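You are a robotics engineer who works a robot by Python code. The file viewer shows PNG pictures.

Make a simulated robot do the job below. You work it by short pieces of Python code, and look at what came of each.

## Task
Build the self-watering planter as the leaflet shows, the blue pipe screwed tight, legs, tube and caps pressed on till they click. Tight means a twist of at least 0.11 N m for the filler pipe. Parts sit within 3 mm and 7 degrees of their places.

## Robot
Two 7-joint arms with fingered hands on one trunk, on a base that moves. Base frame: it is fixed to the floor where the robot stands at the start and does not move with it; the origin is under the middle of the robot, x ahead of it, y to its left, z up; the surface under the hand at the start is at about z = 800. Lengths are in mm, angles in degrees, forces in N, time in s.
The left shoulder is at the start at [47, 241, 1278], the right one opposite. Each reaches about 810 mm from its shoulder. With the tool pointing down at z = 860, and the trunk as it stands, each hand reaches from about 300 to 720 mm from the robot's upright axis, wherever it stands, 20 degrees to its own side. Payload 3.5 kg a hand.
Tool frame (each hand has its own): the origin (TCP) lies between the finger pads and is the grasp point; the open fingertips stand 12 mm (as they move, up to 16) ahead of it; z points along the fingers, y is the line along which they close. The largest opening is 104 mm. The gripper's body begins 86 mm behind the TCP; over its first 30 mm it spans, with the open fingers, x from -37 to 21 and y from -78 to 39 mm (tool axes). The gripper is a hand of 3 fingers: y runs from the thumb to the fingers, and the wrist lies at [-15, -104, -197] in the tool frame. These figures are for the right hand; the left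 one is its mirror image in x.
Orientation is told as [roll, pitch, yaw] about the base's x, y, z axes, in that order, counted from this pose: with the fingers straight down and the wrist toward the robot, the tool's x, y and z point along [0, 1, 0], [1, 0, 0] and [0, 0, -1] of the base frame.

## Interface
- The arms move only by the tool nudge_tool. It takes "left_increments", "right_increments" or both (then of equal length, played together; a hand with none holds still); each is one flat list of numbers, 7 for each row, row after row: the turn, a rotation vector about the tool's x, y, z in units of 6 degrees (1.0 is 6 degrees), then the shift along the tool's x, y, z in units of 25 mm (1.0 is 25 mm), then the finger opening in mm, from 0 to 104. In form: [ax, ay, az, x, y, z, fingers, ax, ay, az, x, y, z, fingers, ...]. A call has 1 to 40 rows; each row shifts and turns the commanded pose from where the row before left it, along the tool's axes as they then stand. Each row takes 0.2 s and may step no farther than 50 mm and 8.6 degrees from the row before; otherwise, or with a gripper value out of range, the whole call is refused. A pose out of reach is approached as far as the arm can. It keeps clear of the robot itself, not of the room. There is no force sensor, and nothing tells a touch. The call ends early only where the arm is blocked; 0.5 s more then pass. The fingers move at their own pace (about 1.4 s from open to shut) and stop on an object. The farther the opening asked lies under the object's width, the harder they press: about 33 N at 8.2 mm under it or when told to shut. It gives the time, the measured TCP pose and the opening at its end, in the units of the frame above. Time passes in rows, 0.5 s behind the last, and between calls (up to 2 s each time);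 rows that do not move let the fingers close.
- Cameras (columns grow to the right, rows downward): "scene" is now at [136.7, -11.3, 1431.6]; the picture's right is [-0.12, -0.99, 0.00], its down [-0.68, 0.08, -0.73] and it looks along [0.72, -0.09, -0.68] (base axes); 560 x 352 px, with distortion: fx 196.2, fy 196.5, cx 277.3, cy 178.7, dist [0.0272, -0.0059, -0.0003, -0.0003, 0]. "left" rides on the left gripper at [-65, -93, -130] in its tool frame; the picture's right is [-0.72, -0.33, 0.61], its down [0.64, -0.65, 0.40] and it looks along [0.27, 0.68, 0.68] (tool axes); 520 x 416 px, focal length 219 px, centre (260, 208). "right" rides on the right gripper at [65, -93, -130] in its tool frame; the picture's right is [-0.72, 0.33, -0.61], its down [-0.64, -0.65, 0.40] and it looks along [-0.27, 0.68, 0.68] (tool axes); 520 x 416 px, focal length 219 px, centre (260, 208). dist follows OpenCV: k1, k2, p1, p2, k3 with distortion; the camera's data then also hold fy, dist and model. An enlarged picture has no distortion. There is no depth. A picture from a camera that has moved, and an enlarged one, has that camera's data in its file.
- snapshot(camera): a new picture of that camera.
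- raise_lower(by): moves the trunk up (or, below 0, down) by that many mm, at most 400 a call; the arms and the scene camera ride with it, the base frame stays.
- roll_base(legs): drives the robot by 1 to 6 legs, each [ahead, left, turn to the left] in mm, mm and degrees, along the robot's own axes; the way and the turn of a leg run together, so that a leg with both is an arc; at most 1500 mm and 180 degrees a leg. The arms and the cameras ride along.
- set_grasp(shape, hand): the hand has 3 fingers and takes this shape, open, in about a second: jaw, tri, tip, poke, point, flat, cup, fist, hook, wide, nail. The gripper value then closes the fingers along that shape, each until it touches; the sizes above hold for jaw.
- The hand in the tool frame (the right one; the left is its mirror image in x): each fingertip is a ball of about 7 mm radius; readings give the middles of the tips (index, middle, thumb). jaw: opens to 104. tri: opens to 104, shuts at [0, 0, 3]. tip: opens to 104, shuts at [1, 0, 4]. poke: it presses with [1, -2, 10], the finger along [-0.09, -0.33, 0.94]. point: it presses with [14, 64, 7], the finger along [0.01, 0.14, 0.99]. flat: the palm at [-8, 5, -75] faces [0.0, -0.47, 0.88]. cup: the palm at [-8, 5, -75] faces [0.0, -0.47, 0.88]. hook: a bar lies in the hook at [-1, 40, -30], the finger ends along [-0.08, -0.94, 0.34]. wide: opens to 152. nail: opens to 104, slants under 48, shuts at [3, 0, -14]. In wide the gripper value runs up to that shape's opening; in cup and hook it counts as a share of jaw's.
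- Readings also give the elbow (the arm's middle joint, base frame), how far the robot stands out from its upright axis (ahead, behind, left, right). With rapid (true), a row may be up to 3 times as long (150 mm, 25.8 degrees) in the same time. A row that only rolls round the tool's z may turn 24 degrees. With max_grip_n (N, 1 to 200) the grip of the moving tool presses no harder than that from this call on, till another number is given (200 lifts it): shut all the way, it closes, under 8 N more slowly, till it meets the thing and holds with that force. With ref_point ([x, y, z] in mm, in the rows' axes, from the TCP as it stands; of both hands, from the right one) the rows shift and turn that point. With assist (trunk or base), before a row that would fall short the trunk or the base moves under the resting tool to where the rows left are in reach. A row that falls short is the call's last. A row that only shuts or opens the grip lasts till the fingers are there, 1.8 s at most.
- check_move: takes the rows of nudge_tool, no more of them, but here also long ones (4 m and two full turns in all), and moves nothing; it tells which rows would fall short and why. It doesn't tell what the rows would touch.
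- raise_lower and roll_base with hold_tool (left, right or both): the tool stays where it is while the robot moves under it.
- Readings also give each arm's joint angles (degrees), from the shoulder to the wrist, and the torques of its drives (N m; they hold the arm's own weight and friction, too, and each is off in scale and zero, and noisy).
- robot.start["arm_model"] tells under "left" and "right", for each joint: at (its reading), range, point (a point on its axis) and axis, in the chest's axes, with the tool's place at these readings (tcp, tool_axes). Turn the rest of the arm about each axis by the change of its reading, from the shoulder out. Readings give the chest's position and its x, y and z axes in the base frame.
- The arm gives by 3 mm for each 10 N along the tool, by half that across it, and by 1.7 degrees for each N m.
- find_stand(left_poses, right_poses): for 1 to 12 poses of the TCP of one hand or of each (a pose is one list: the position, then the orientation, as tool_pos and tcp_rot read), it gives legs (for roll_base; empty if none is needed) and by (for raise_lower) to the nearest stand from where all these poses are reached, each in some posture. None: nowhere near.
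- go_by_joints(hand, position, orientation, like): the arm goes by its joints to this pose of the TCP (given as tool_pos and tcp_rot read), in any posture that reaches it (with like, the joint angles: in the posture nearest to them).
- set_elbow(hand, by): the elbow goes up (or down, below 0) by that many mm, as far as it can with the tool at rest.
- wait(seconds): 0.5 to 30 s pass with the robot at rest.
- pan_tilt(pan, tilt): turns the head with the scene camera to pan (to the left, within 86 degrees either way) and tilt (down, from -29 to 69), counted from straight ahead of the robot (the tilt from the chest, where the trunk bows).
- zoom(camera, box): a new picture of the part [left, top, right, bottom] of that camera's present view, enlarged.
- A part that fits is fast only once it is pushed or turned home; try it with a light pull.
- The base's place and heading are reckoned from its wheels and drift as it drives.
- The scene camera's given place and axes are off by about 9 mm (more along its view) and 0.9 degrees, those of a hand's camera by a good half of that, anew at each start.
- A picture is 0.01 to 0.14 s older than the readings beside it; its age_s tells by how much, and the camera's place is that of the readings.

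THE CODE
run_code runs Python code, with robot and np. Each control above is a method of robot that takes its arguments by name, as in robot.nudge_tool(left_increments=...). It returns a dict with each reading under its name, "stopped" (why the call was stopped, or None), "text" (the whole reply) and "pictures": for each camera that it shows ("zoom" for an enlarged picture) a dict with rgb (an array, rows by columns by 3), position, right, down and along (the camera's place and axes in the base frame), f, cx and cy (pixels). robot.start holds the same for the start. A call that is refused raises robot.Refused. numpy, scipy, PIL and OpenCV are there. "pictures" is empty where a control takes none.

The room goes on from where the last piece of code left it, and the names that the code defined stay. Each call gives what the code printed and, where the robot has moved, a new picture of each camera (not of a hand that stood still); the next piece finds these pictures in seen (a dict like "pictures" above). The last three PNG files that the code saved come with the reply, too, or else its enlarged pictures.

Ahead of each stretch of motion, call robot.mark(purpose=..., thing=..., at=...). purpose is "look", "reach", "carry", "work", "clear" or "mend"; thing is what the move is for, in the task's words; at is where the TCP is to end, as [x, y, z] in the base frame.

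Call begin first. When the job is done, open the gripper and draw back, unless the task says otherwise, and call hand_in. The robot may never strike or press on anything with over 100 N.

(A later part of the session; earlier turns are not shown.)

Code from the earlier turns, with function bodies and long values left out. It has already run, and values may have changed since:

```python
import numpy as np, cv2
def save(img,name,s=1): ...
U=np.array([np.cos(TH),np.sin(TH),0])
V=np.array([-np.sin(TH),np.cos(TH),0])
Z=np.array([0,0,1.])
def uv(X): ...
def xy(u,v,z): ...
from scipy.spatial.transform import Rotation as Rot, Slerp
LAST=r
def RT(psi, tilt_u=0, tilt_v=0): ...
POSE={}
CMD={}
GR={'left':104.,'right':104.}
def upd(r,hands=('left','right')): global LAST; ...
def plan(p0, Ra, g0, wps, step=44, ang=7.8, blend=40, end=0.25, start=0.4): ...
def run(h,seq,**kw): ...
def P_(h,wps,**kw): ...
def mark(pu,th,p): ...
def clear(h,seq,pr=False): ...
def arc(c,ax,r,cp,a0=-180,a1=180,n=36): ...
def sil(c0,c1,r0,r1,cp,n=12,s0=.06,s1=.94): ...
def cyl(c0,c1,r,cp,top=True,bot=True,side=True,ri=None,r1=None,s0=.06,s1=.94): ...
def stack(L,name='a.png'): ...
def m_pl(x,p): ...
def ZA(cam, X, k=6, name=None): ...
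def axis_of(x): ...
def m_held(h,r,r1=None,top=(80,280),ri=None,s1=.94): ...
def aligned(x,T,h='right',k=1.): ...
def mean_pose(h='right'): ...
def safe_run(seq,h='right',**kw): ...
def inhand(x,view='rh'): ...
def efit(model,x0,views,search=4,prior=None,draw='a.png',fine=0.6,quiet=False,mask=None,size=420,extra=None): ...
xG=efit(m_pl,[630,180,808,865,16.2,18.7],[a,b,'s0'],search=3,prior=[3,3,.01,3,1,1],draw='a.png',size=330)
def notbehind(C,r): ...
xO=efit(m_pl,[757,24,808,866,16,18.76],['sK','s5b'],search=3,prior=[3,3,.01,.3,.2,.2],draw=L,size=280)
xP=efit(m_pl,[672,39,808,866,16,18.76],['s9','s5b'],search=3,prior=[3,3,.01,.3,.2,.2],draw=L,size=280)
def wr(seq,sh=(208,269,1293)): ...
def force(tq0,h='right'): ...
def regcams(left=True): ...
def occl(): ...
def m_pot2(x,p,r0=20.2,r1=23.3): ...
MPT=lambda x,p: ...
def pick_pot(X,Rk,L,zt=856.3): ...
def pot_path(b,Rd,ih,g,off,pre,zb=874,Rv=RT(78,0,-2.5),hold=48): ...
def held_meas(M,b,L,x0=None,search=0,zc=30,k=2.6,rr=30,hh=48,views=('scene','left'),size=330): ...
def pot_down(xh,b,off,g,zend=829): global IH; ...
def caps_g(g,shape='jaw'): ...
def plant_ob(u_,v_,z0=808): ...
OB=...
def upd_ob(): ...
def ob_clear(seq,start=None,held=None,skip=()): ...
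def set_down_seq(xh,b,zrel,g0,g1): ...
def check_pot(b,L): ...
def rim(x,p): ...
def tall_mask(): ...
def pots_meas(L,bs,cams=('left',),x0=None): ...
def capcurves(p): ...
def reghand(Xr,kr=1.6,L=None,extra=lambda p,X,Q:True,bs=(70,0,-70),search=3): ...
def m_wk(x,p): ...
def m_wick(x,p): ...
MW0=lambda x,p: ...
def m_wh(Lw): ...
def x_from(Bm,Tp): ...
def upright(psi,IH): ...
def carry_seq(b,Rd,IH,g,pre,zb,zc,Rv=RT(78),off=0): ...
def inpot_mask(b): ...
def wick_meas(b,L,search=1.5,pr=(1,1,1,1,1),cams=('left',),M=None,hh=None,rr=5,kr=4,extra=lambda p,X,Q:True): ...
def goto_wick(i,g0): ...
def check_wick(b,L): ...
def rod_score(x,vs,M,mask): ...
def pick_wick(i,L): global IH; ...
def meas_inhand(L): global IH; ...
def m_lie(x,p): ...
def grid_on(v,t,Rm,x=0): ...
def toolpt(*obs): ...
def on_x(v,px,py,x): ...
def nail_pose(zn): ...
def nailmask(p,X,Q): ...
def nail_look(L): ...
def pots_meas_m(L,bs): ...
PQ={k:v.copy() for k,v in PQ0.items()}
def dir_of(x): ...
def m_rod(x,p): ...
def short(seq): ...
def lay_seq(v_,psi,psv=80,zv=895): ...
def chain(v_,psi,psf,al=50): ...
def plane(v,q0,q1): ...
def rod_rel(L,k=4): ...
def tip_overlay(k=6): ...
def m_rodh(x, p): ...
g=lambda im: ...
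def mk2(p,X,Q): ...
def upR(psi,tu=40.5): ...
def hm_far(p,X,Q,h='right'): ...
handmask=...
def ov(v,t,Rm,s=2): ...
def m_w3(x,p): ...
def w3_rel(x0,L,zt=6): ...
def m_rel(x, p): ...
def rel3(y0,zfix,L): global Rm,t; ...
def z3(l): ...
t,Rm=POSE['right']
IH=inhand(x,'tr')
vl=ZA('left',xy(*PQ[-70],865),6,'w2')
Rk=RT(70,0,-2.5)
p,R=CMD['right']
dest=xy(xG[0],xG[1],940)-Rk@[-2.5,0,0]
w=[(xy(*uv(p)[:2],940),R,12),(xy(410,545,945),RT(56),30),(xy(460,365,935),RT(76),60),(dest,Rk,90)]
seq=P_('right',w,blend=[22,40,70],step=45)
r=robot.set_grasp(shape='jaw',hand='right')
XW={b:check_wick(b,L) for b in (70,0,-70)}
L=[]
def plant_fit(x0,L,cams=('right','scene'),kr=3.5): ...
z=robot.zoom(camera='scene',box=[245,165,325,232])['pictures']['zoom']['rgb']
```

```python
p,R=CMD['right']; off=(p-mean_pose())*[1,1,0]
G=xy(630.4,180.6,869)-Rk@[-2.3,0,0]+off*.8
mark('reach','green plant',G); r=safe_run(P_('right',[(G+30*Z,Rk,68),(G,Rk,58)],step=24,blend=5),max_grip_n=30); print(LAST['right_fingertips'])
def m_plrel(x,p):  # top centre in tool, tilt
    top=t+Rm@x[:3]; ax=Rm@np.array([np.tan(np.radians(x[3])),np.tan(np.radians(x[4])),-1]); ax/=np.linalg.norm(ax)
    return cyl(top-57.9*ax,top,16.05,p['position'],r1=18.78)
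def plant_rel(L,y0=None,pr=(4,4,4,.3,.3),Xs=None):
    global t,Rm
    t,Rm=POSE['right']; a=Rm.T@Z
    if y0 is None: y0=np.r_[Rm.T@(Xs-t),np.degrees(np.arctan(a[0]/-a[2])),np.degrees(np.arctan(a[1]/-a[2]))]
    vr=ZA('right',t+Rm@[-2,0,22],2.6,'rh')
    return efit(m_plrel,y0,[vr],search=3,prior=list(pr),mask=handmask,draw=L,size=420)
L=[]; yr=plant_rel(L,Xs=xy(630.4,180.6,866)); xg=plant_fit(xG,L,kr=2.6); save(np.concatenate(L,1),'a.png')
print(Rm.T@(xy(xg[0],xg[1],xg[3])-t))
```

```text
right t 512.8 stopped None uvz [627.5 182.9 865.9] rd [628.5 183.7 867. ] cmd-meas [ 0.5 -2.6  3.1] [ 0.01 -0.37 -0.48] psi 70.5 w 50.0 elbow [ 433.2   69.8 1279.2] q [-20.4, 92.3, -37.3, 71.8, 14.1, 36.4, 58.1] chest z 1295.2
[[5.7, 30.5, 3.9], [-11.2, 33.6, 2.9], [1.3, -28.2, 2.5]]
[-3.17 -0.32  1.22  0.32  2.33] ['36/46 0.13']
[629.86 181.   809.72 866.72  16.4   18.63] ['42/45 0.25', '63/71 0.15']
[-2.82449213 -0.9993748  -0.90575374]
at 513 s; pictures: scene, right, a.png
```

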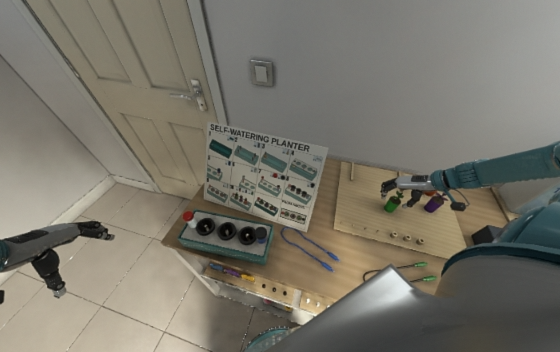

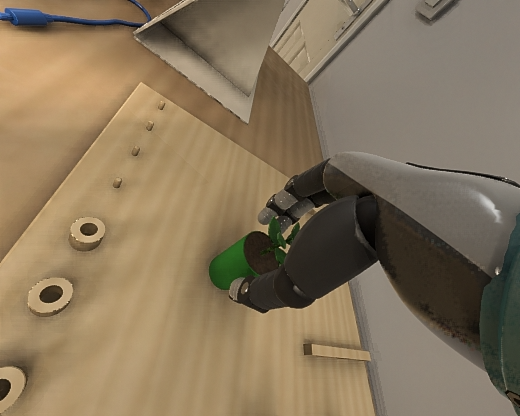

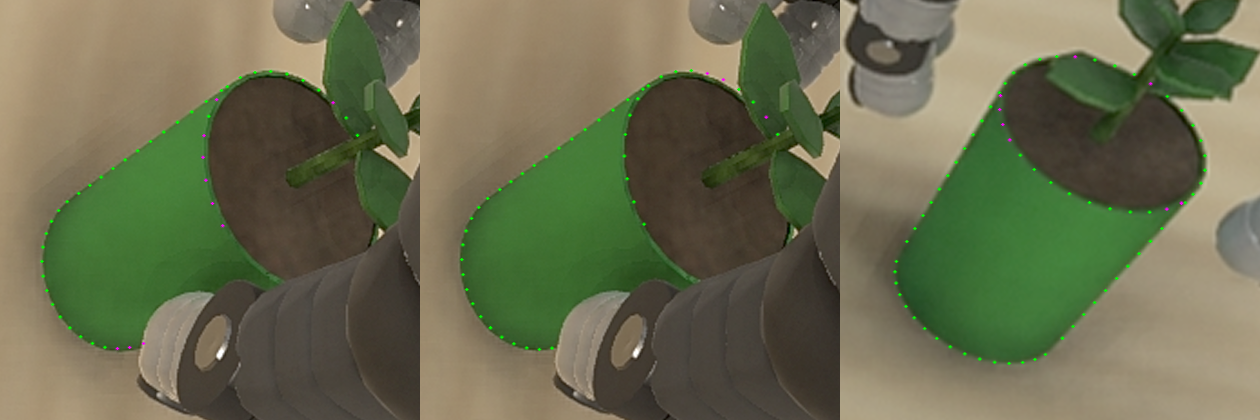

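```python
p,R=CMD['right']; G=p-2.6*Z+R@[0,-.6,0]
r=run('right',[(G,R,50),(G,R,0)],max_grip_n=8); print(LAST['right_fingertips'])
L=[]; yr=plant_rel(L,y0=yr+[0,0,-2.5,0,0],pr=(4,4,4,2,2)); xg=plant_fit(xG,L,kr=2.6); save(np.concatenate(L,1),'a.png')
print(Rm.T@(xy(xg[0],xg[1],xg[3])-t))
```

```text
right t 514.9 stopped None uvz [626.4 183.  863.8] rd [628.4 182.5 864. ] cmd-meas [ 1.4 -3.2  2.6] [-0.01 -0.37 -0.5 ] psi 70.5 w 30.3 elbow [ 435.5   67.2 1275.7] q [-20.3, 91.7, -37.0, 71.5, 13.2, 36.4, 58.3] chest z 1295.2
[[5.4, 20.8, 4.5], [-10.9, 22.7, 3.7], [0.2, -23.6, 2.7]]
[-2.36 -0.97 -4.28  0.01  2.3 ] ['38/46 0.17']
[628.62 181.64 811.06 867.8   16.37  18.56] ['29/46 0.21', '38/63 0.23']
[-2.47117306 -0.34360525 -4.03300672]
at 515 s; pictures: scene, right, a.png
```

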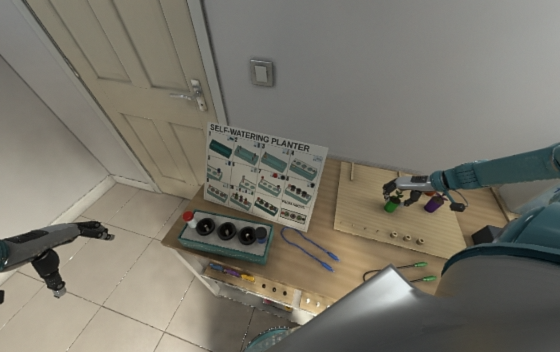

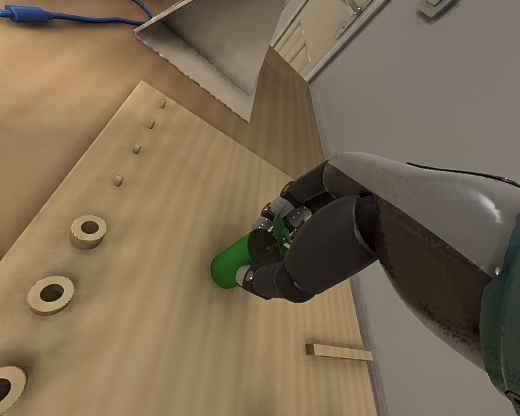

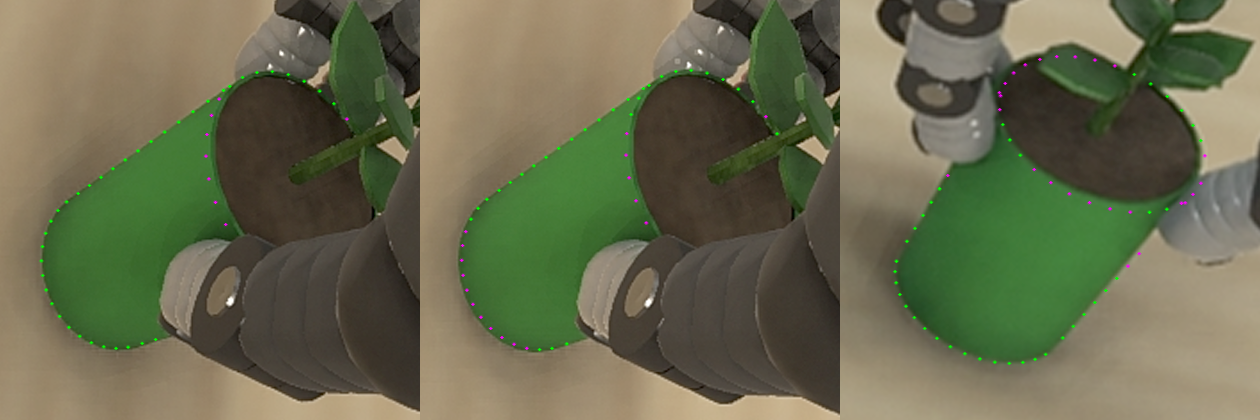

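```python
p,R=CMD['right']; mark('carry','green plant',p+50*Z)
r=run('right',P_('right',[(p+50*Z,R,0)],step=14,start=.3)); print(LAST['right_fingertips']); OB.pop('green',None)
MP=m_held(57.9,16.05,18.78,top=(-175,175))
def plant_inhand(L,y0):
    global IH
    t=mean_pose(); t=(t+POSE['right'][0])/2; Rm=POSE['right'][1]; regcams(left=False)
    a=Rm@np.array([np.tan(np.radians(y0[3])),np.tan(np.radians(y0[4])),-1]); a/=np.linalg.norm(a); top=t+Rm@y0[:3]; x0=x_from(top-57.9*a,top)
    C=top-25*a; vr=ZA('right',C,2.6,'rh'); vr['position']=vr['position']+t-POSE['right'][0]; vs_=ZA('scene',C,6,'sh')
    y=efit(MP,x0,[vr,vs_],search=3,prior=[3,3,3,4,4],mask=handmask,draw=L,size=420)
    IH=(Rm.T@(xy(*y[:3])-t),Rm.T@axis_of(y)); print('IH',IH[0].round(2),IH[1].round(3),'top',(IH[0]+57.9*IH[1]).round(2))
L=[]; plant_inhand(L,yr); stack(L)
```

```text
right t 516.6 stopped None uvz [627.2 180.9 913.1] rd [627.6 180.7 914.2] cmd-meas [ 0.6 -1.2  3.3] [-0.04 -0.32 -0.41] psi 70.4 w 30.4 elbow [ 443.4   81.4 1336.9] q [-17.0, 103.7, -48.3, 79.3, 29.9, 38.9, 50.2] chest z 1295.2
[[5.4, 20.8, 4.5], [-11.1, 21.6, 3.7], [0.2, -23.6, 2.7]]
[629.28 179.24 859.24   1.23  -0.29] ['39/41 0.23', '41/53 0.20']
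IH [-2.4  -3.05 54.47] [-0.016  0.045 -0.999] top [-3.36 -0.46 -3.36]
at 517 s; pictures: scene, right, a.png
```

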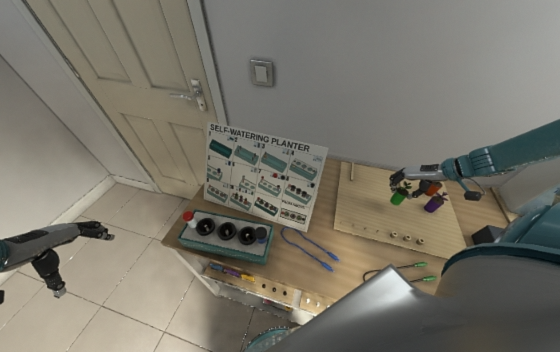

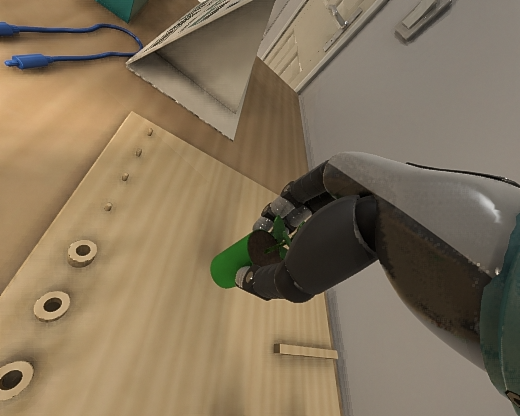

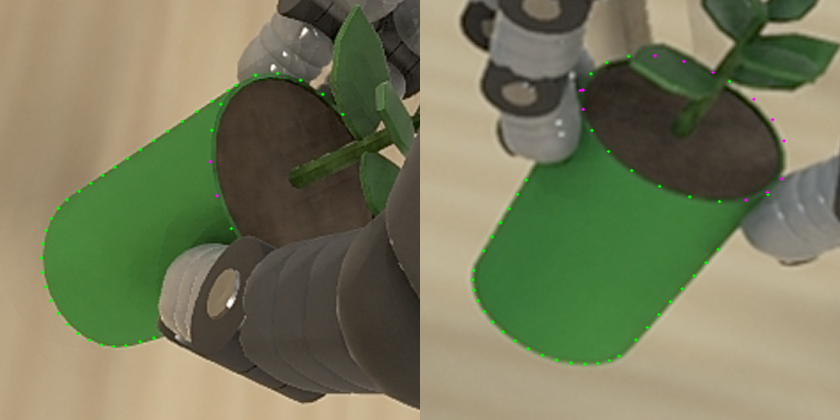

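```python
def plant_path(b,psi,pre,zb=876,zc=978,Rv=RT(76,0,-2.5)):
    Rd=upright(psi,IH); dest=xy(PQ[b][0],PQ[b][1],zb)-Rd@IH[0]+2.5*U+.3*V+1.5*Z
    w=pre+[(xy(458,365,935),Rv,0),(xy(410,560,zc),Rot.from_matrix([Rv,Rd]).mean().as_matrix(),0),(xy(*uv(dest)[:2],zc),Rd,0),(dest,Rd,0)]
    return P_('right',w,blend=[25]*len(pre)+[70,40,25],step=42,ang=7,start=.3),dest,Rd
for psi in (20,28,36,44):
    seq,dest,Rd=plant_path(70,psi,[])
    dn=[(dest-k*Z,Rd,33) for k in (15,30,40,50)]+[(dest-50*Z,Rd,46),(dest-20*Z,Rd,52),(dest+15*Z,Rd,52)]
    print(psi,len(seq),short(seq+dn),min(wr(seq+dn)),uv(dest)); clear('right',[(a,b_,33) for a,b_,_ in seq]+dn); ob_clear([(a,b_,33) for a,b_,_ in seq],held=[(IH[0],58,18)]); ob_clear(dn,start=(dest,Rd,33))
```

```text
20 20 OK 249 [350.9 779.  932. ]
min leaflet dist finger,thumb,knuckle,cam,wrist [ 69 103  86 246 241]
clearances {'tube': (17, 19), 'tube*': (11, 18), 'pipe*': (19, 13), 'p_left*': (9, 19), 'p_mid*': (25, 19)}
clearances {'tube': (13, 0), 'p_left': (-1, 4), 'p_mid': (32, 3)}
28 20 OK 252 [350.4 778.9 932. ]
min leaflet dist finger,thumb,knuckle,cam,wrist [ 69 103  86 245 239]
clearances {'tube': (14, 19), 'tube*': (11, 18), 'pipe*': (19, 13), 'p_left*': (9, 19), 'p_mid*': (25, 19)}
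clearances {'tube': (9, 0), 'p_left': (-1, 4), 'p_mid': (28, 4)}
36 20 OK 254 [350.  778.7 932. ]
min leaflet dist finger,thumb,knuckle,cam,wrist [ 69 102  86 245 237]
clearances {'tube': (12, 19), 'tube*': (11, 18), 'pipe*': (19, 13), 'p_left*': (9, 19), 'p_mid*': (25, 19)}
clearances {'tube': (6, 0), 'p_left': (-1, 4), 'p_mid': (24, 4)}
44 20 OK 257 [349.6 778.5 932. ]
min leaflet dist finger,thumb,knuckle,cam,wrist [ 69 102  86 244 234]
clearances {'tube': (9, 19), 'tube*': (11, 18), 'pipe*': (19, 13), 'p_left*': (9, 19), 'p_mid*': (25, 19)}
clearances {'tube': (1, 1), 'p_left': (-1, 4), 'p_mid': (20, 4)}
at 517 s; pictures: scene
```

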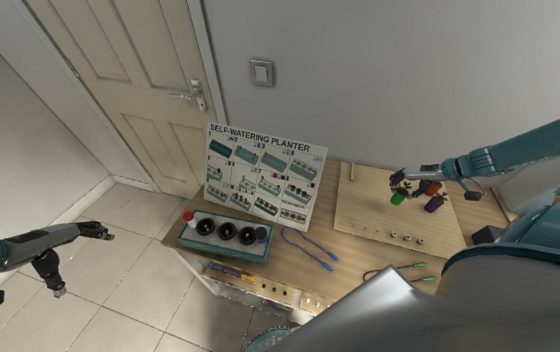

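```python
seq,dest,Rd=plant_path(70,26,[]); mark('carry','green plant',dest); r=safe_run(seq); print(LAST['right_fingertips'])
MPb=m_held(57.9,16.05,18.78,top=(-175,175))
L=[]; x=wick_meas(70,L,search=3,pr=(2,2,2,2,2),cams=('left',),M=MPb,hh=57.9,rr=18.8,kr=2.6); stack(L)
```

```text
right t 521.4 stopped None uvz [347.3 779.4 929.9] rd [348.2 780.6 929.7] cmd-meas [ 3.2 -0.5  2.1] [-0.22  0.02 -0.51] psi 26.5 w 29.8 elbow [ 387.6  475.3 1156.6] q [67.3, 1.6, -89.2, 79.9, 24.5, -91.9, 98.2] chest z 1293.7
[[7.0, 20.1, 3.6], [-10.1, 22.3, 3.2], [-0.5, -24.4, 2.6]]
hand cam offset [-0.01  1.43  0.45]
[349.32 777.46 875.32  -0.41  -0.21] ['36/41 0.19', '41/46 0.22']
 pred [348.22 777.84 875.8   -0.02  -0.22] err bottom [0.41 2.08] top [-0.01  1.83] inhand [-3.23 -2.26 55.  ]
at 521 s; pictures: scene, right, a.png
```

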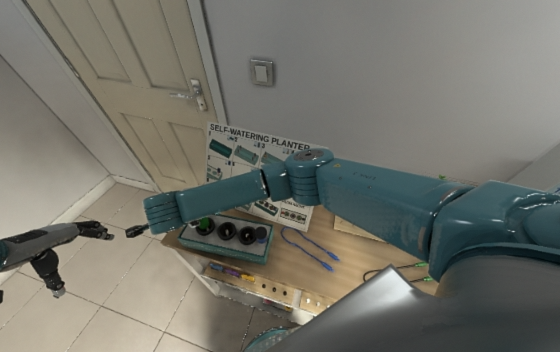

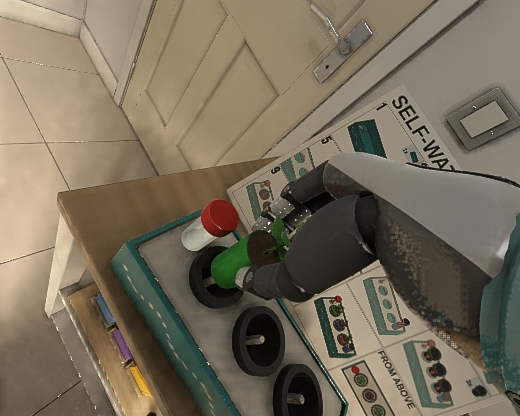

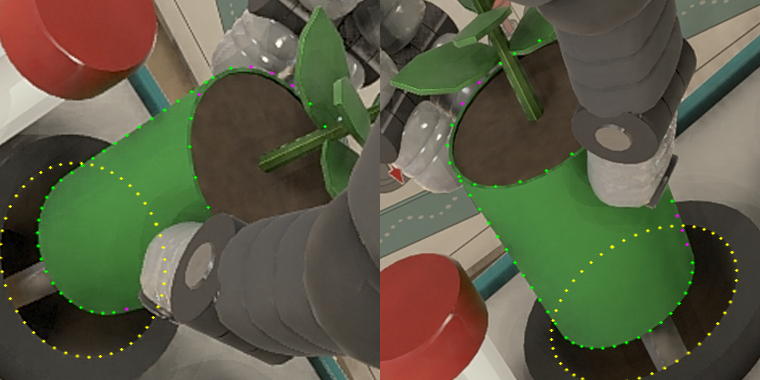

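```python
IH=inhand(x,'tr'); T=(XW[70][:2]*.7+np.array(PQ[70])*.3)
p,R=CMD['right']; d=xy(T[0]-x[0],T[1]-x[1],0)
r=safe_run([(p+d*.6-2*Z,R,0),(p+d-5*Z,R,0),(p+d+(868.5-x[2])*Z,R,0)])
L=[]; x=wick_meas(70,L,search=2,pr=(1.5,1.5,1.5,1,1),cams=('left',),M=MPb,hh=57.9,rr=18.8,kr=2.6); stack(L); print('to wick',(x[:2]-XW[70][:2]).round(2))
```

```text
right t 522.4 stopped None uvz [345.7 776.9 925.3] rd [346.1 777.  923.7] cmd-meas [ 4.5 -0.7 -0.1] [-0.27  0.14 -0.76] psi 26.8 w 29.8 elbow [ 382.   473.7 1153.7] q [66.4, 2.0, -89.6, 80.2, 23.7, -91.5, 98.7] chest z 1293.7
hand cam offset [ 0.35  0.64 -2.33]
[347.92 774.24 868.73  -0.7   -0.18] ['36/42 0.17', '42/46 0.20']
 pred [348.2  774.22 867.99  -0.53  -0.27] err bottom [-0.99 -1.14] top [-1.71 -1.27] inhand [-3.1  -2.47 54.25]
to wick [-1.12 -0.33]
at 522 s; pictures: scene, right, a.png
```

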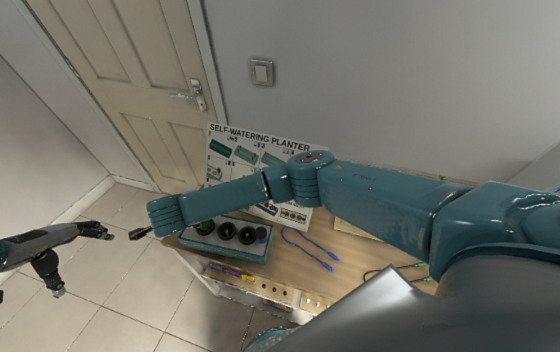

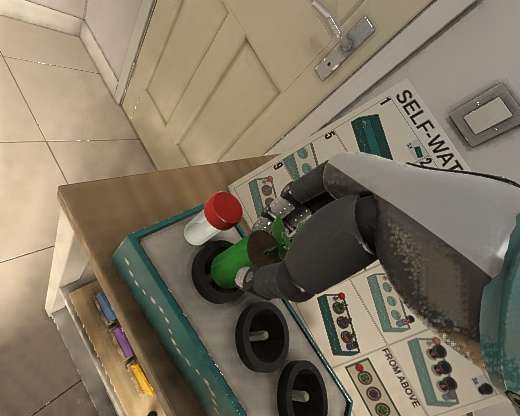

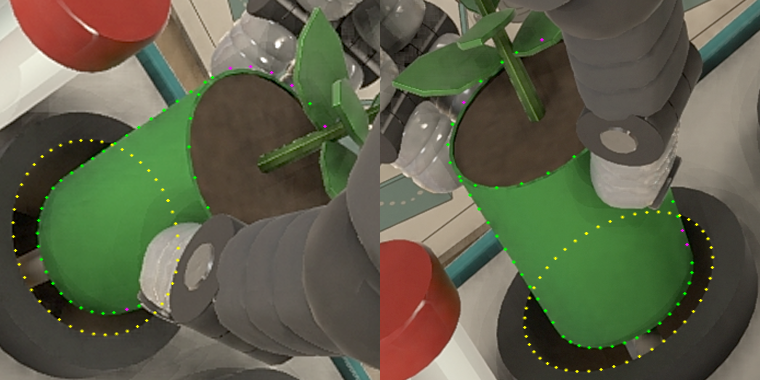

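```python
IH=inhand(x,'tr'); tq0=np.array(LAST['right_joint torques'])
p,R=CMD['right']; d=xy(1.1,.7,0)
r=safe_run([(p+d-1*Z,R,0),(p+d-3.5*Z,R,0),(p+d-6*Z,R,0),(p+d-9*Z,R,0)]); print(LAST['right_fingertips'],force(tq0))
L=[]; x=wick_meas(70,L,search=2,pr=(1.5,1.5,2.5,1,1),cams=('left',),M=MPb,hh=57.9,rr=18.8,kr=2.6); stack(L); print('to wick',(x[:2]-XW[70][:2]).round(2))
```

```text
right t 523.4 stopped None uvz [346.6 777.4 916. ] rd [347.7 777.9 915.1] cmd-meas [ 4.7 -0.4  0.2] [-0.23  0.11 -0.58] psi 26.6 w 31.0 elbow [ 385.1  469.3 1149. ] q [65.7, 1.8, -90.0, 79.1, 23.1, -90.5, 98.8] chest z 1293.7
[[7.0, 20.1, 3.6], [-10.1, 22.3, 3.2], [1.0, -24.1, 3.4]] [ 0.  -2.4  1.8]
hand cam offset [ 0.58  0.1  -1.22]
[348.46 774.13 860.41   0.15   0.01] ['29/34 0.17', '25/31 0.19']
 pred [349.07 774.1  860.48  -0.67  -0.13] err bottom [-0.45 -1.24] top [-0.31 -1.27] inhand [-2.8  -3.   54.29]
to wick [-0.58 -0.43]
at 523 s; pictures: scene, right, a.png
```

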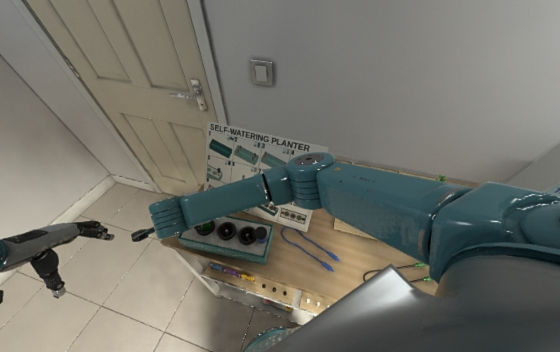

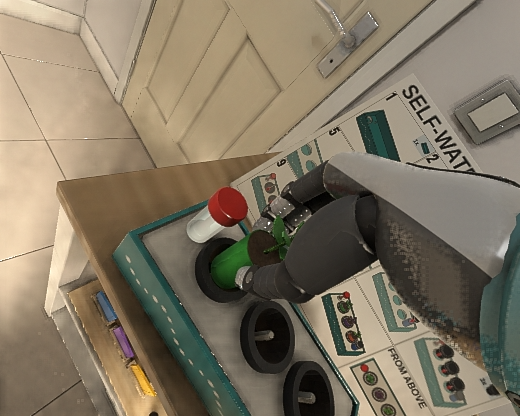

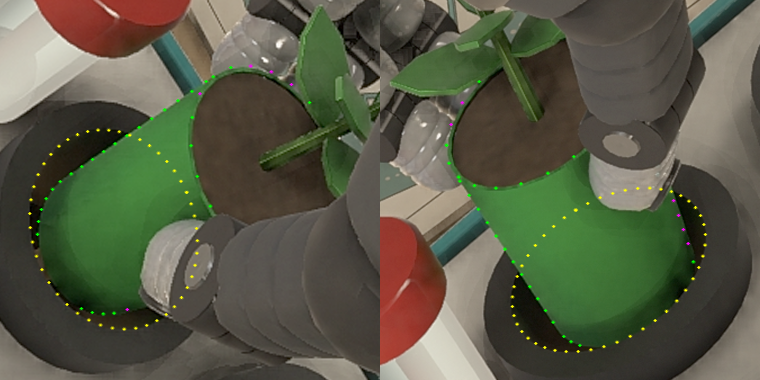

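```python
IH=inhand(x,'tr')
p,R=CMD['right']; d=xy(.6,1.3,0)
r=safe_run([(p+d*.7-4*Z,R,0),(p+d-11*Z,R,0),(p+d-18*Z,R,0),(p+d-24*Z,R,0),(p+d-28*Z,R,0)]); print(LAST['right_fingertips'],force(tq0))
L=[]; x=wick_meas(70,L,search=2,pr=(1.5,1.5,2.5,.7,.7),cams=('left',),M=MPb,hh=57.9,rr=18.8,kr=2.6); stack(L)
```

```text
right t 524.6 stopped None uvz [347.4 777.8 887.4] rd [348.  778.8 888.2] cmd-meas [4.5 0.5 0.8] [-0.18  0.04 -0.63] psi 26.6 w 31.0 elbow [ 373.7  471.7 1135.9] q [63.1, 0.7, -91.1, 74.6, 20.8, -86.7, 99.1] chest z 1293.7
[[7.0, 20.1, 3.6], [-10.1, 22.3, 3.2], [1.0, -24.1, 3.4]] [ 0.4 -2.3  1.9]
hand cam offset [ 0.98  0.34 -1.41]
[349.55 774.84 831.5    0.44  -0.06] ['16/20 0.13', '13/15 0.08']
 pred [349.58 774.73 831.69   0.22   0.06] err bottom [ 0.64 -0.54] top [ 1.09 -0.57] inhand [-2.69 -2.98 54.47]
at 525 s; pictures: scene, right, a.png
```

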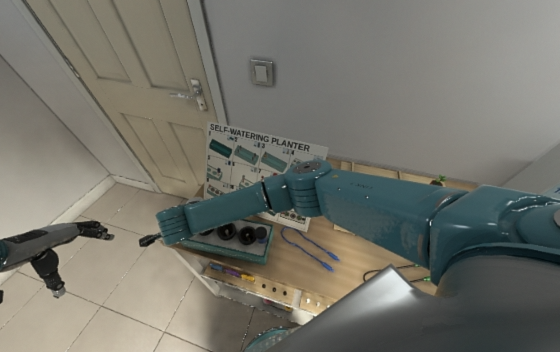

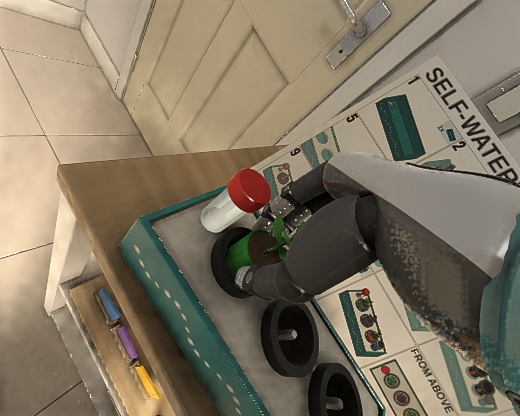

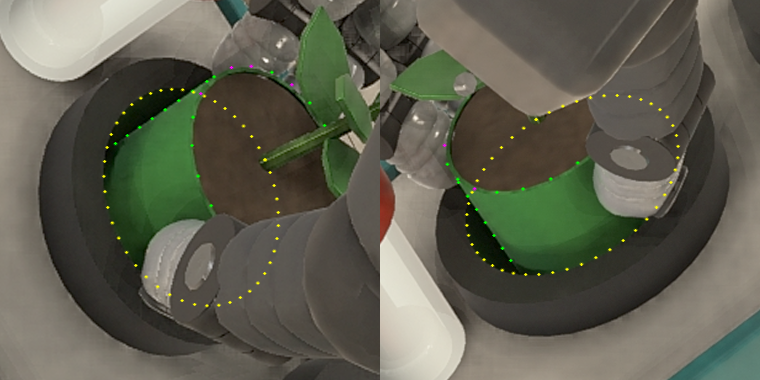

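```python
p,R=CMD['right']; d=xy(-.4,.4,0); G=p+d-4.8*Z
r=safe_run([(p+d-3*Z,R,0),(G,R,0)]); print(LAST['right_fingertips'],force(tq0))
mark('clear','green plant',G+60*Z)
r=run('right',[(G,R,45)]); print(LAST['right_fingertips'])
def m_seat(x,p):
    c0=xy(x[3],x[4],x[2]-57.9); c1=xy(*x[:3]); ax=(c1-c0)/np.linalg.norm(c1-c0)
    return sil(c0,c1,16.05,18.78,p['position'],n=24,s0=.3,s1=.97)+[arc(c1,ax,18.78,p['position'],-175,175,40)]
def check_plant(b,L,cams=('scene','left')):
    vs=[ZA(c_,xy(*PQ[b],875),5 if c_!='right' else 2.6,c_[0]+'h') for c_ in cams]; ip=inpot_mask(b); oc=tall_mask()
    x=efit(m_seat,[*PQ[b],882.1,*PQ[b]],vs,search=3,prior=[4,4,4,.7,.7],mask=lambda p,X,Q:ip(p,X,Q)&oc(p,X,Q)&handmask(p,X,Q),draw=L,size=340,extra=lambda p:[arc(xy(*PQ[b],868.25),Z,21.9,p['position'],n=48)])
    print('plant',b,'top off',(x[:2]-PQ[b]).round(2),'z',x[2].round(1)); return x
L=[]; regcams(); reghand(xy(*PQ[70],870)-28*V,bs=(0,-70)); xp=check_plant(70,L,('right','left')); stack(L)
```

```text
right t 525.4 stopped None uvz [347.6 778.6 883. ] rd [348.3 777.8 882.4] cmd-meas [3.9 0.  0.4] [-0.27 -0.02 -0.72] psi 26.7 w 31.5 elbow [ 372.3  470.2 1134.4] q [62.7, 0.5, -91.2, 73.7, 20.5, -86.0, 99.1] chest z 1293.7
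[[7.0, 20.1, 3.6], [-10.1, 22.3, 3.2], [1.0, -24.1, 3.4]] [ 0.5 -0.5  3.1]
right t 526.6 stopped None uvz [347.8 777.4 881.2] rd [348.5 778.6 882. ] cmd-meas [3.7 1.2 2.2] [-0.22 -0.08 -0.61] psi 26.6 w 45.9 elbow [ 369.7  469.7 1135.8] q [62.6, 0.5, -91.3, 73.6, 20.4, -85.9, 99.2] chest z 1293.7
[[6.6, 29.4, 3.7], [-10.4, 29.1, 3.4], [0.2, -32.4, 2.8]]
hand cam offset [0.23 1.33 0.24]
[350.26 775.97 881.59 348.32 776.25] ['39/40 0.30', '28/30 0.16']
plant 70 top off [1.35 0.6 ] z 881.6
at 527 s; pictures: scene, right, a.png
```

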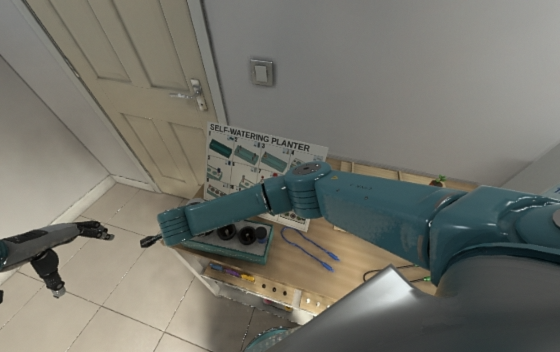

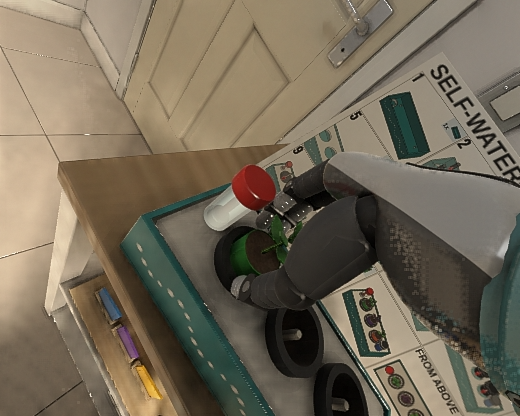

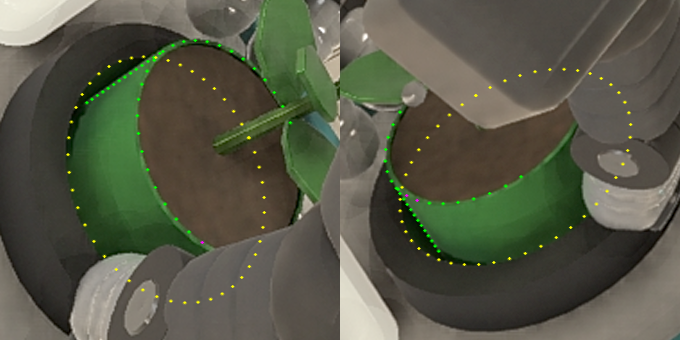

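```python
OB['green']=[(PQ[70][0]+.7,PQ[70][1],868,882,18.8),(PQ[70][0]+.7,PQ[70][1],899,926,24)]
p,R=CMD['right']; Rk=RT(38,0,-2.5)
dest=xy(xP[0],xP[1],869+32)-Rk@[-2.3,0,0]
for g1 in (56,62):
    w=[(p+12*Z,R,g1),(xy(*uv(p)[:2],958),R,g1),(xy(410,560,958),RT(56,0,-2.5),62),(xy(462,365,940),RT(74,0,-2.5),66),(xy(*uv(dest)[:2],942),Rk,68),(dest,Rk,68)]
    seq=P_('right',w,blend=[4,14,40,70,14],step=45,start=.25); clear('right',seq); print(len(seq),min(wr(seq)),max(wr(seq)),short(seq)); ob_clear(seq)
    ob_clear(seq[:6],skip=('p_left',))
    print([(uv(a).round(0).tolist(),round(c)) for a,b_,c in seq[:6]])
```

```text
min leaflet dist finger,thumb,knuckle,cam,wrist [ 57 108  88 241 232]
24 260 532 OK
clearances {'purple': (6, 22), 'orange': (20, 23), 'tube': (15, 1), 'pipe': (38, 6), 'p_left': (3, 0), 'p_mid': (30, 0), 'green': (-2, 1)}
clearances {'tube': (15, 1), 'pipe': (40, 5), 'p_mid': (30, 0), 'green': (-2, 1)}
[([352.0, 779.0, 894.0], 54), ([352.0, 779.0, 920.0], 56), ([354.0, 771.0, 957.0], 56), ([365.0, 729.0, 958.0], 57), ([376.0, 688.0, 958.0], 58), ([387.0, 646.0, 958.0], 60)]
min leaflet dist finger,thumb,knuckle,cam,wrist [ 57 108  88 241 232]
24 260 532 OK
clearances {'purple': (6, 22), 'orange': (20, 23), 'tube': (17, 1), 'pipe': (38, 6), 'p_left': (3, 0), 'p_mid': (30, 0), 'green': (0, 0)}
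clearances {'tube': (17, 1), 'pipe': (39, 5), 'p_mid': (30, 0), 'green': (0, 0)}
[([352.0, 779.0, 894.0], 60), ([352.0, 779.0, 920.0], 62), ([354.0, 771.0, 957.0], 62), ([365.0, 729.0, 958.0], 62), ([376.0, 688.0, 958.0], 62), ([387.0, 646.0, 958.0], 62)]
at 527 s; pictures: scene
```

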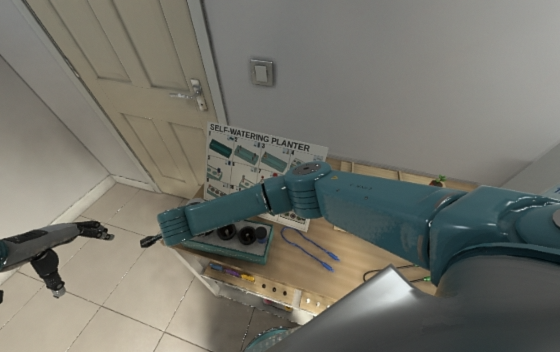

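```python
p,R=CMD['right']
w=[(xy(*uv(p)[:2],960),R,68),(xy(410,560,958),RT(56,0,-2.5),68),(xy(462,365,940),RT(74,0,-2.5),68),(xy(*uv(dest)[:2],942),Rk,68),(dest,Rk,68)]
first=[(p+4*Z,R,60),(p+13*Z,R,68)]
seq=first+plan(p+13*Z,R,68,w,blend=[14,40,70,14],step=45,start=.45); print(len(seq)); ob_clear(seq)
mark('reach','purple plant',xy(xP[0],xP[1],865)); r=safe_run(seq,max_grip_n=30)
L=[]; regcams(); xp=check_plant(70,L); xpp=plant_fit(xP,L,kr=2.8); stack(L)
```

```text
25
clearances {'purple': (6, 23), 'orange': (20, 24), 'tube': (17, 0), 'pipe': (38, 7), 'p_left': (1, 0), 'p_mid': (29, 0), 'green': (-1, 0)}
right t 532.0 stopped None uvz [673.   42.2 897.2] rd [673.4  42.3 897.3] cmd-meas [-1.5 -1.9  3.8] [-0.19 -0.16 -0.61] psi 38.6 w 65.4 elbow [ 423.8   63.2 1287.8] q [11.0, 94.6, -83.2, 57.7, 41.5, 40.3, 63.4] chest z 1293.3
[349.4  775.48 882.18 348.55 776.14] ['53/75 0.22', '53/68 0.24']
plant 70 top off [0.49 0.11] z 882.2
[673.52  38.04 808.39 866.77  16.33  18.8 ] ['44/58 0.26', '58/72 0.15']
at 532 s; pictures: scene, right, a.png
```

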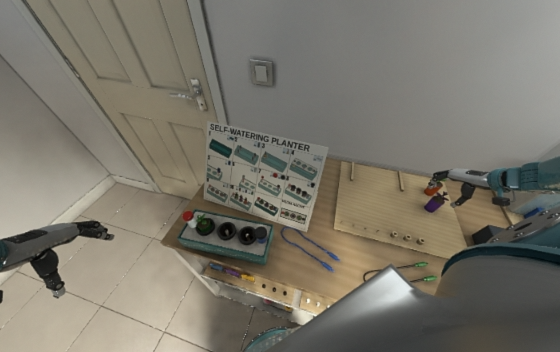

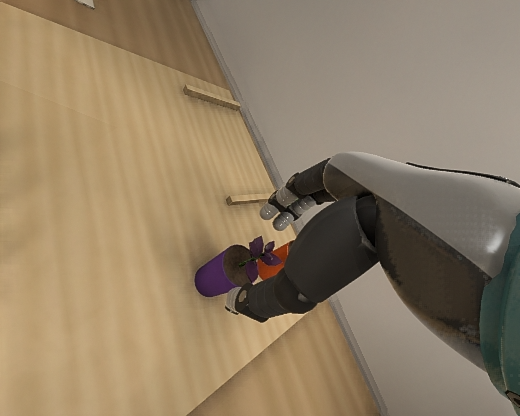

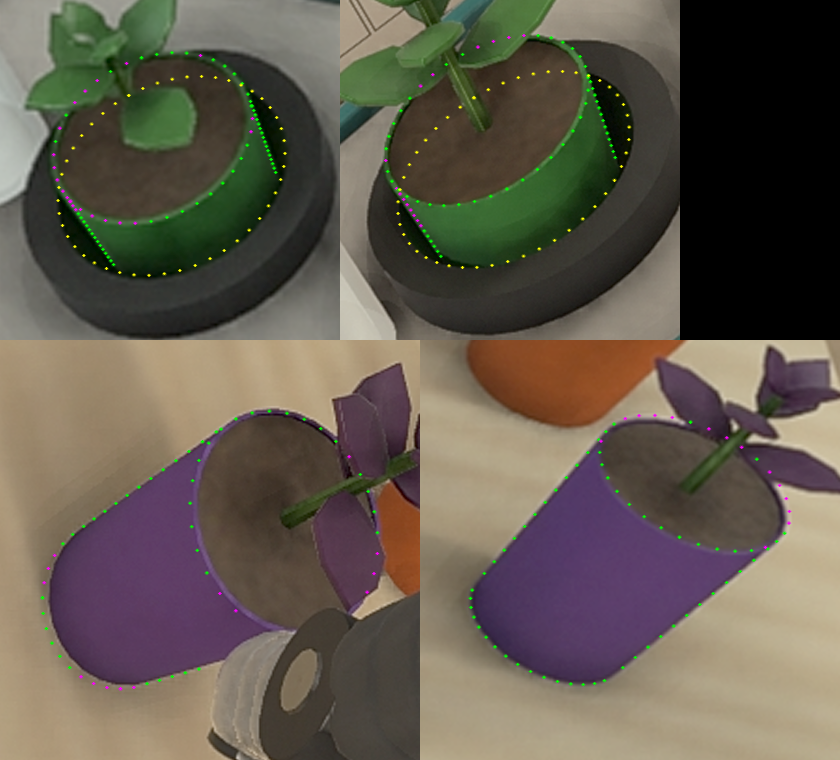

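```python
p,R=CMD['right']; off=(p-(mean_pose()+POSE['right'][0])/2)*[1,1,0]
G=xy(xpp[0]-.3,xpp[1]+.2,868)-Rk@[-2.6,-.6,0]+off
r=safe_run(P_('right',[(G,Rk,52)],step=14,start=.6)); print(LAST['right_fingertips'])
L=[]; yr=plant_rel(L,Xs=xy(xpp[0],xpp[1],866)); xg=plant_fit(xP,L,kr=2.6); save(np.concatenate(L,1),'a.png')
print(Rm.T@(xy(xg[0],xg[1],xg[3])-t))
```

```text
right t 533.3 stopped None uvz [672.4  41.3 864.9] rd [672.1  41.7 864.8] cmd-meas [-1.7 -2.3  3.1] [-0.09 -0.08 -0.63] psi 38.6 w 52.1 elbow [ 422.7   64.2 1255. ] q [10.4, 88.3, -83.4, 50.9, 41.9, 41.3, 62.7] chest z 1293.3
[[5.7, 33.5, 3.7], [-10.9, 33.6, 3.8], [0.8, -34.9, 3.1]]
[-3.62  0.87 -0.85  0.15  2.31] ['43/46 0.12']
[673.25  38.36 808.79 866.71  16.35  18.79] ['28/45 0.20', '56/72 0.14']
[-2.81192619 -1.07063041 -1.81125986]
at 533 s; pictures: scene, right, a.png
```

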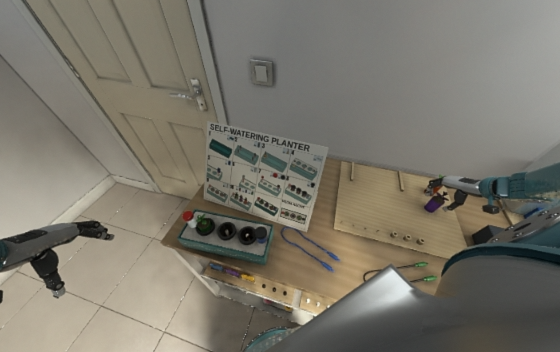

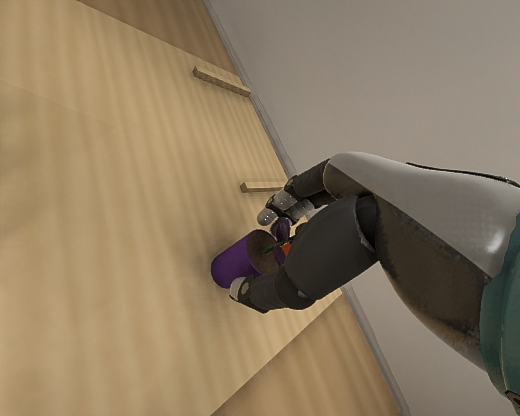

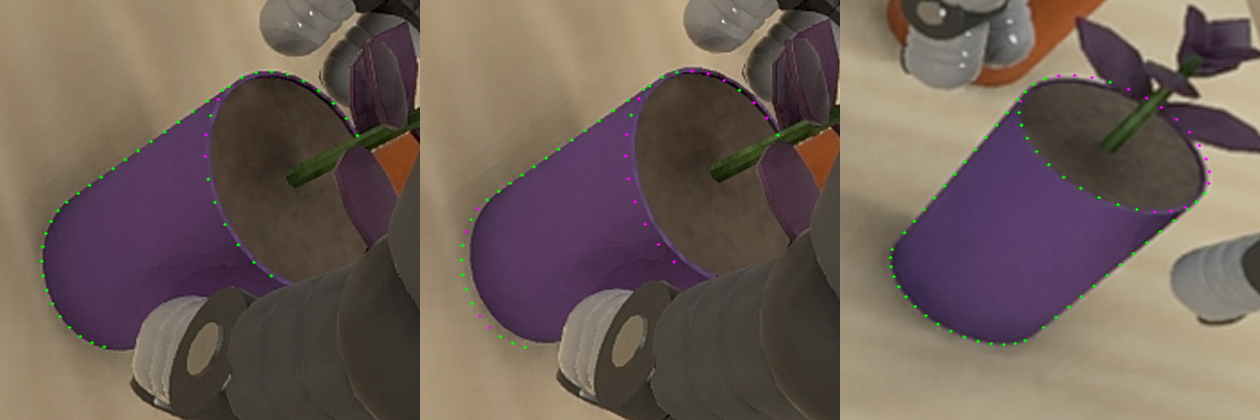

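```python
p,R=CMD['right']
r=run('right',[(p,R,0)],max_grip_n=8); f=np.array(LAST['right_fingertips']); print(f.tolist())
assert 42<f[0,1]-f[2,1]<48
mark('carry','purple plant',p+52*Z)
r=run('right',P_('right',[(p+52*Z,R,0)],step=16,start=.25)); print(LAST['right_fingertips']); OB.pop('purple',None)
L=[]; plant_inhand(L,np.array([-3,-.5,-2.5,0,2.4])); stack(L)
```

```text
right t 535.0 stopped None uvz [672.3  41.6 865. ] rd [672.   42.  864.9] cmd-meas [-1.6 -2.6  3. ] [-0.09 -0.08 -0.62] psi 38.6 w 29.1 elbow [ 422.7   64.2 1255. ] q [10.5, 88.4, -83.4, 51.0, 41.9, 41.2, 62.7] chest z 1293.3
[[5.8, 20.7, 3.7], [-11.0, 22.0, 4.1], [0.8, -24.8, 3.8]]
right t 536.5 stopped None uvz [671.5  41.5 917.3] rd [672.5  40.8 917.3] cmd-meas [-0.8 -2.5  2.7] [-0.04 -0.18 -0.62] psi 38.6 w 30.0 elbow [ 422.9   55.9 1312.5] q [10.3, 98.5, -82.8, 61.5, 42.2, 40.2, 63.4] chest z 1293.3
[[5.8, 20.7, 3.7], [-11.0, 22.0, 4.1], [1.1, -24.6, 3.5]]
[672.81  37.82 862.46  -0.02  -0.39] ['31/39 0.20', '39/51 0.22']
IH [-3.41 -3.39 55.17] [-0.003  0.037 -0.999] top [-3.56 -1.24 -2.69]
at 537 s; pictures: scene, right, a.png
```

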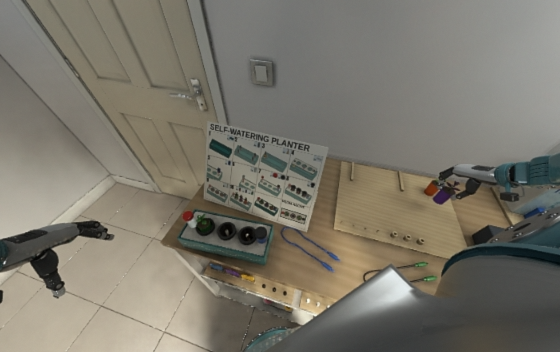

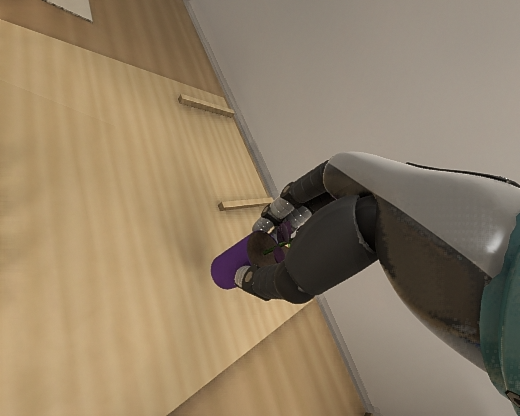

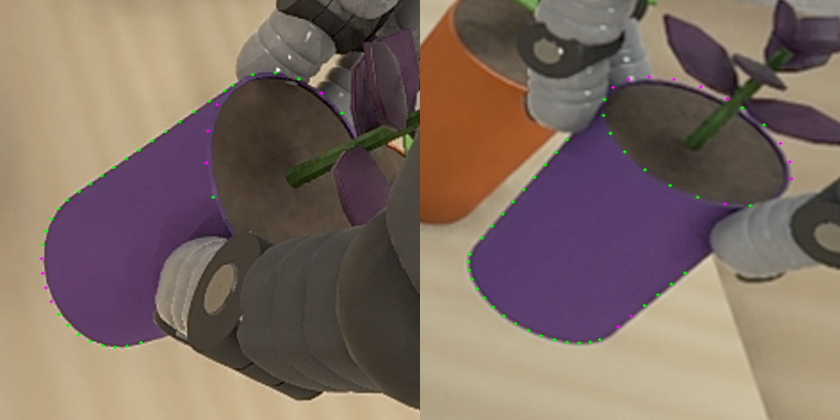

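```python
def plant_path(b,psi,pre,zb=874,zc=978,Rv=RT(76,0,-2.5),off=(2.5,-1.2)):
    Rd=upright(psi,IH); dest=xy(XW[b][0]+off[0],XW[b][1]+off[1],zb)-Rd@IH[0]+1.5*Z
    w=pre+[(xy(458,365,937),Rv,0),(xy(410,560,zc),Rot.from_matrix([Rv,Rd]).mean().as_matrix(),0),(xy(*uv(dest)[:2],zc),Rd,0),(dest,Rd,0)]
    return P_('right',w,blend=[25]*len(pre)+[70,40,22],step=42,ang=7,start=.3),dest,Rd
seq,dest,Rd=plant_path(0,28,[])
dn=[(dest-k*Z,Rd,33) for k in (15,30,40,48)]+[(dest-48*Z,Rd,46),(dest-30*Z,Rd,68),(dest+15*Z,Rd,68)]
print(len(seq),short(seq+dn),min(wr(seq+dn)),uv(dest)); clear('right',[(a,b_,33) for a,b_,_ in seq]+dn); ob_clear([(a,b_,33) for a,b_,_ in seq],held=[(IH[0],58,18)]); ob_clear(dn,start=(dest,Rd,33))
mark('carry','purple plant',dest); r=safe_run(seq); print(LAST['right_fingertips'])
def notgreen(p,X,Q):
    return notbehind(([xy(*PQ[70],868)],[xy(*PQ[70],926)]),[25])(p,X,Q)
L=[]; x=wick_meas(0,L,search=3,pr=(2,2,2,2,2),cams=('left',),M=MPb,hh=57.9,rr=18.8,kr=2.6,extra=notgreen); stack(L); print('to wick',(x[:2]-XW[0][:2]).round(2))
```

```text
22 OK 252 [355.1 705.5 930.7]
min leaflet dist finger,thumb,knuckle,cam,wrist [ 70 103  89 247 238]
clearances {'orange': (35, 0), 'orange*': (44, 0), 'pipe*': (17, 16), 'p_left*': (27, 21), 'p_mid*': (7, 21), 'p_right*': (20, 21), 'green': (26, 21), 'green*': (31, 20)}
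clearances {'p_left': (22, 4), 'p_mid': (0, 4), 'p_right': (25, 4), 'green': (24, 3)}
right t 541.4 stopped None uvz [351.4 704.7 927.9] rd [353.2 706.2 929.4] cmd-meas [3.7 0.7 2.8] [-0.21 -0.17 -0.36] psi 28.4 w 28.6 elbow [ 435.5  426.  1172.6] q [70.7, 15.1, -97.4, 101.9, 27.7, -94.1, 107.9] chest z 1294.2
[[5.8, 20.7, 3.7], [-11.0, 22.0, 4.1], [0.1, -25.1, 2.4]]
hand cam offset [1.2  1.17 0.7 ]
[353.9  703.36 871.68   0.18  -1.69] ['36/40 0.18', '41/49 0.15']
 pred [352.98 702.36 873.38   0.17  -0.2 ] err bottom [0.01 0.53] top [ 0.21 -1.13] inhand [-2.96 -2.17 56.91]
to wick [0.78 0.43]
at 541 s; pictures: scene, right, a.png
```

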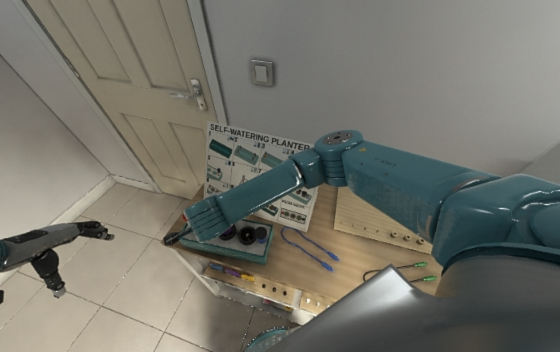

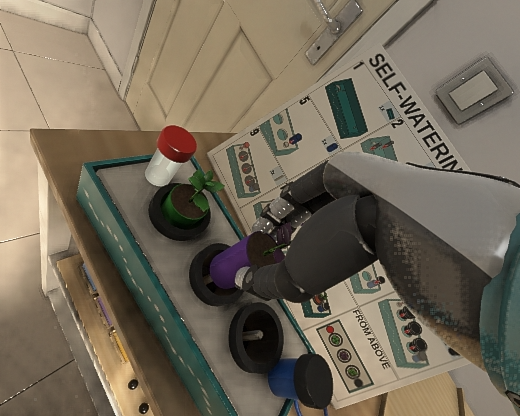

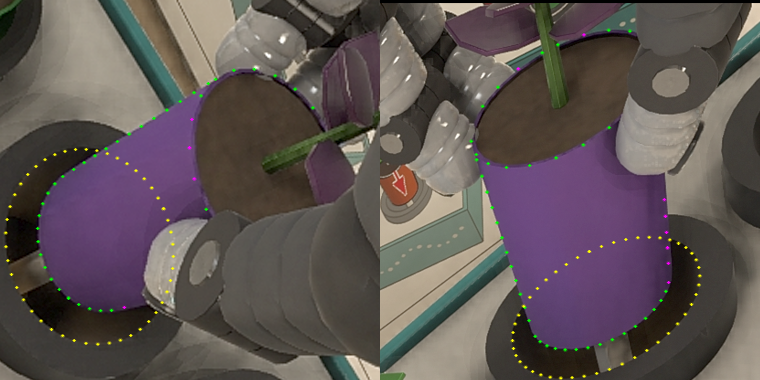

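```python
IH=inhand(x,'tr'); tq0=np.array(LAST['right_joint torques']); T=XW[0][:2]*.7+np.array(PQ[0])*.3+[.3,.2]
G,Rn=aligned(x,xy(T[0],T[1],869),k=.85)
r=safe_run([(G,Rn,0),(G-2.5*Z,Rn,0),(G-5.5*Z,Rn,0),(G-9*Z,Rn,0)]); print(LAST['right_fingertips'],force(tq0))
L=[]; x=wick_meas(0,L,search=2,pr=(1.5,1.5,2.5,1,1),cams=('left',),M=MPb,hh=57.9,rr=18.8,kr=2.6,extra=notgreen); stack(L); print('to wick',(x[:2]-XW[0][:2]).round(2))
```

```text
right t 542.4 stopped None uvz [351.2 705.9 916.5] rd [352.5 706.  917.7] cmd-meas [3.5 0.8 2.5] [-0.19  0.11 -0.29] psi 28.3 w 28.0 elbow [ 428.3  433.4 1168.8] q [69.8, 13.6, -98.0, 99.2, 27.5, -93.8, 107.1] chest z 1294.2
[[5.8, 20.7, 3.7], [-11.0, 22.0, 4.1], [0.1, -25.1, 2.4]] [ 0.3 -1.9  1.4]
hand cam offset [-0.02  1.34  0.69]
[352.31 703.55 860.09   0.76  -0.77] ['28/32 0.22', '27/35 0.17']
 pred [352.89 703.22 860.37  -0.25  -0.24] err bottom [-1.58  0.72] top [-0.79 -0.03] inhand [-2.39 -2.54 57.16]
to wick [-0.81  0.62]
at 542 s; pictures: scene, right, a.png
```

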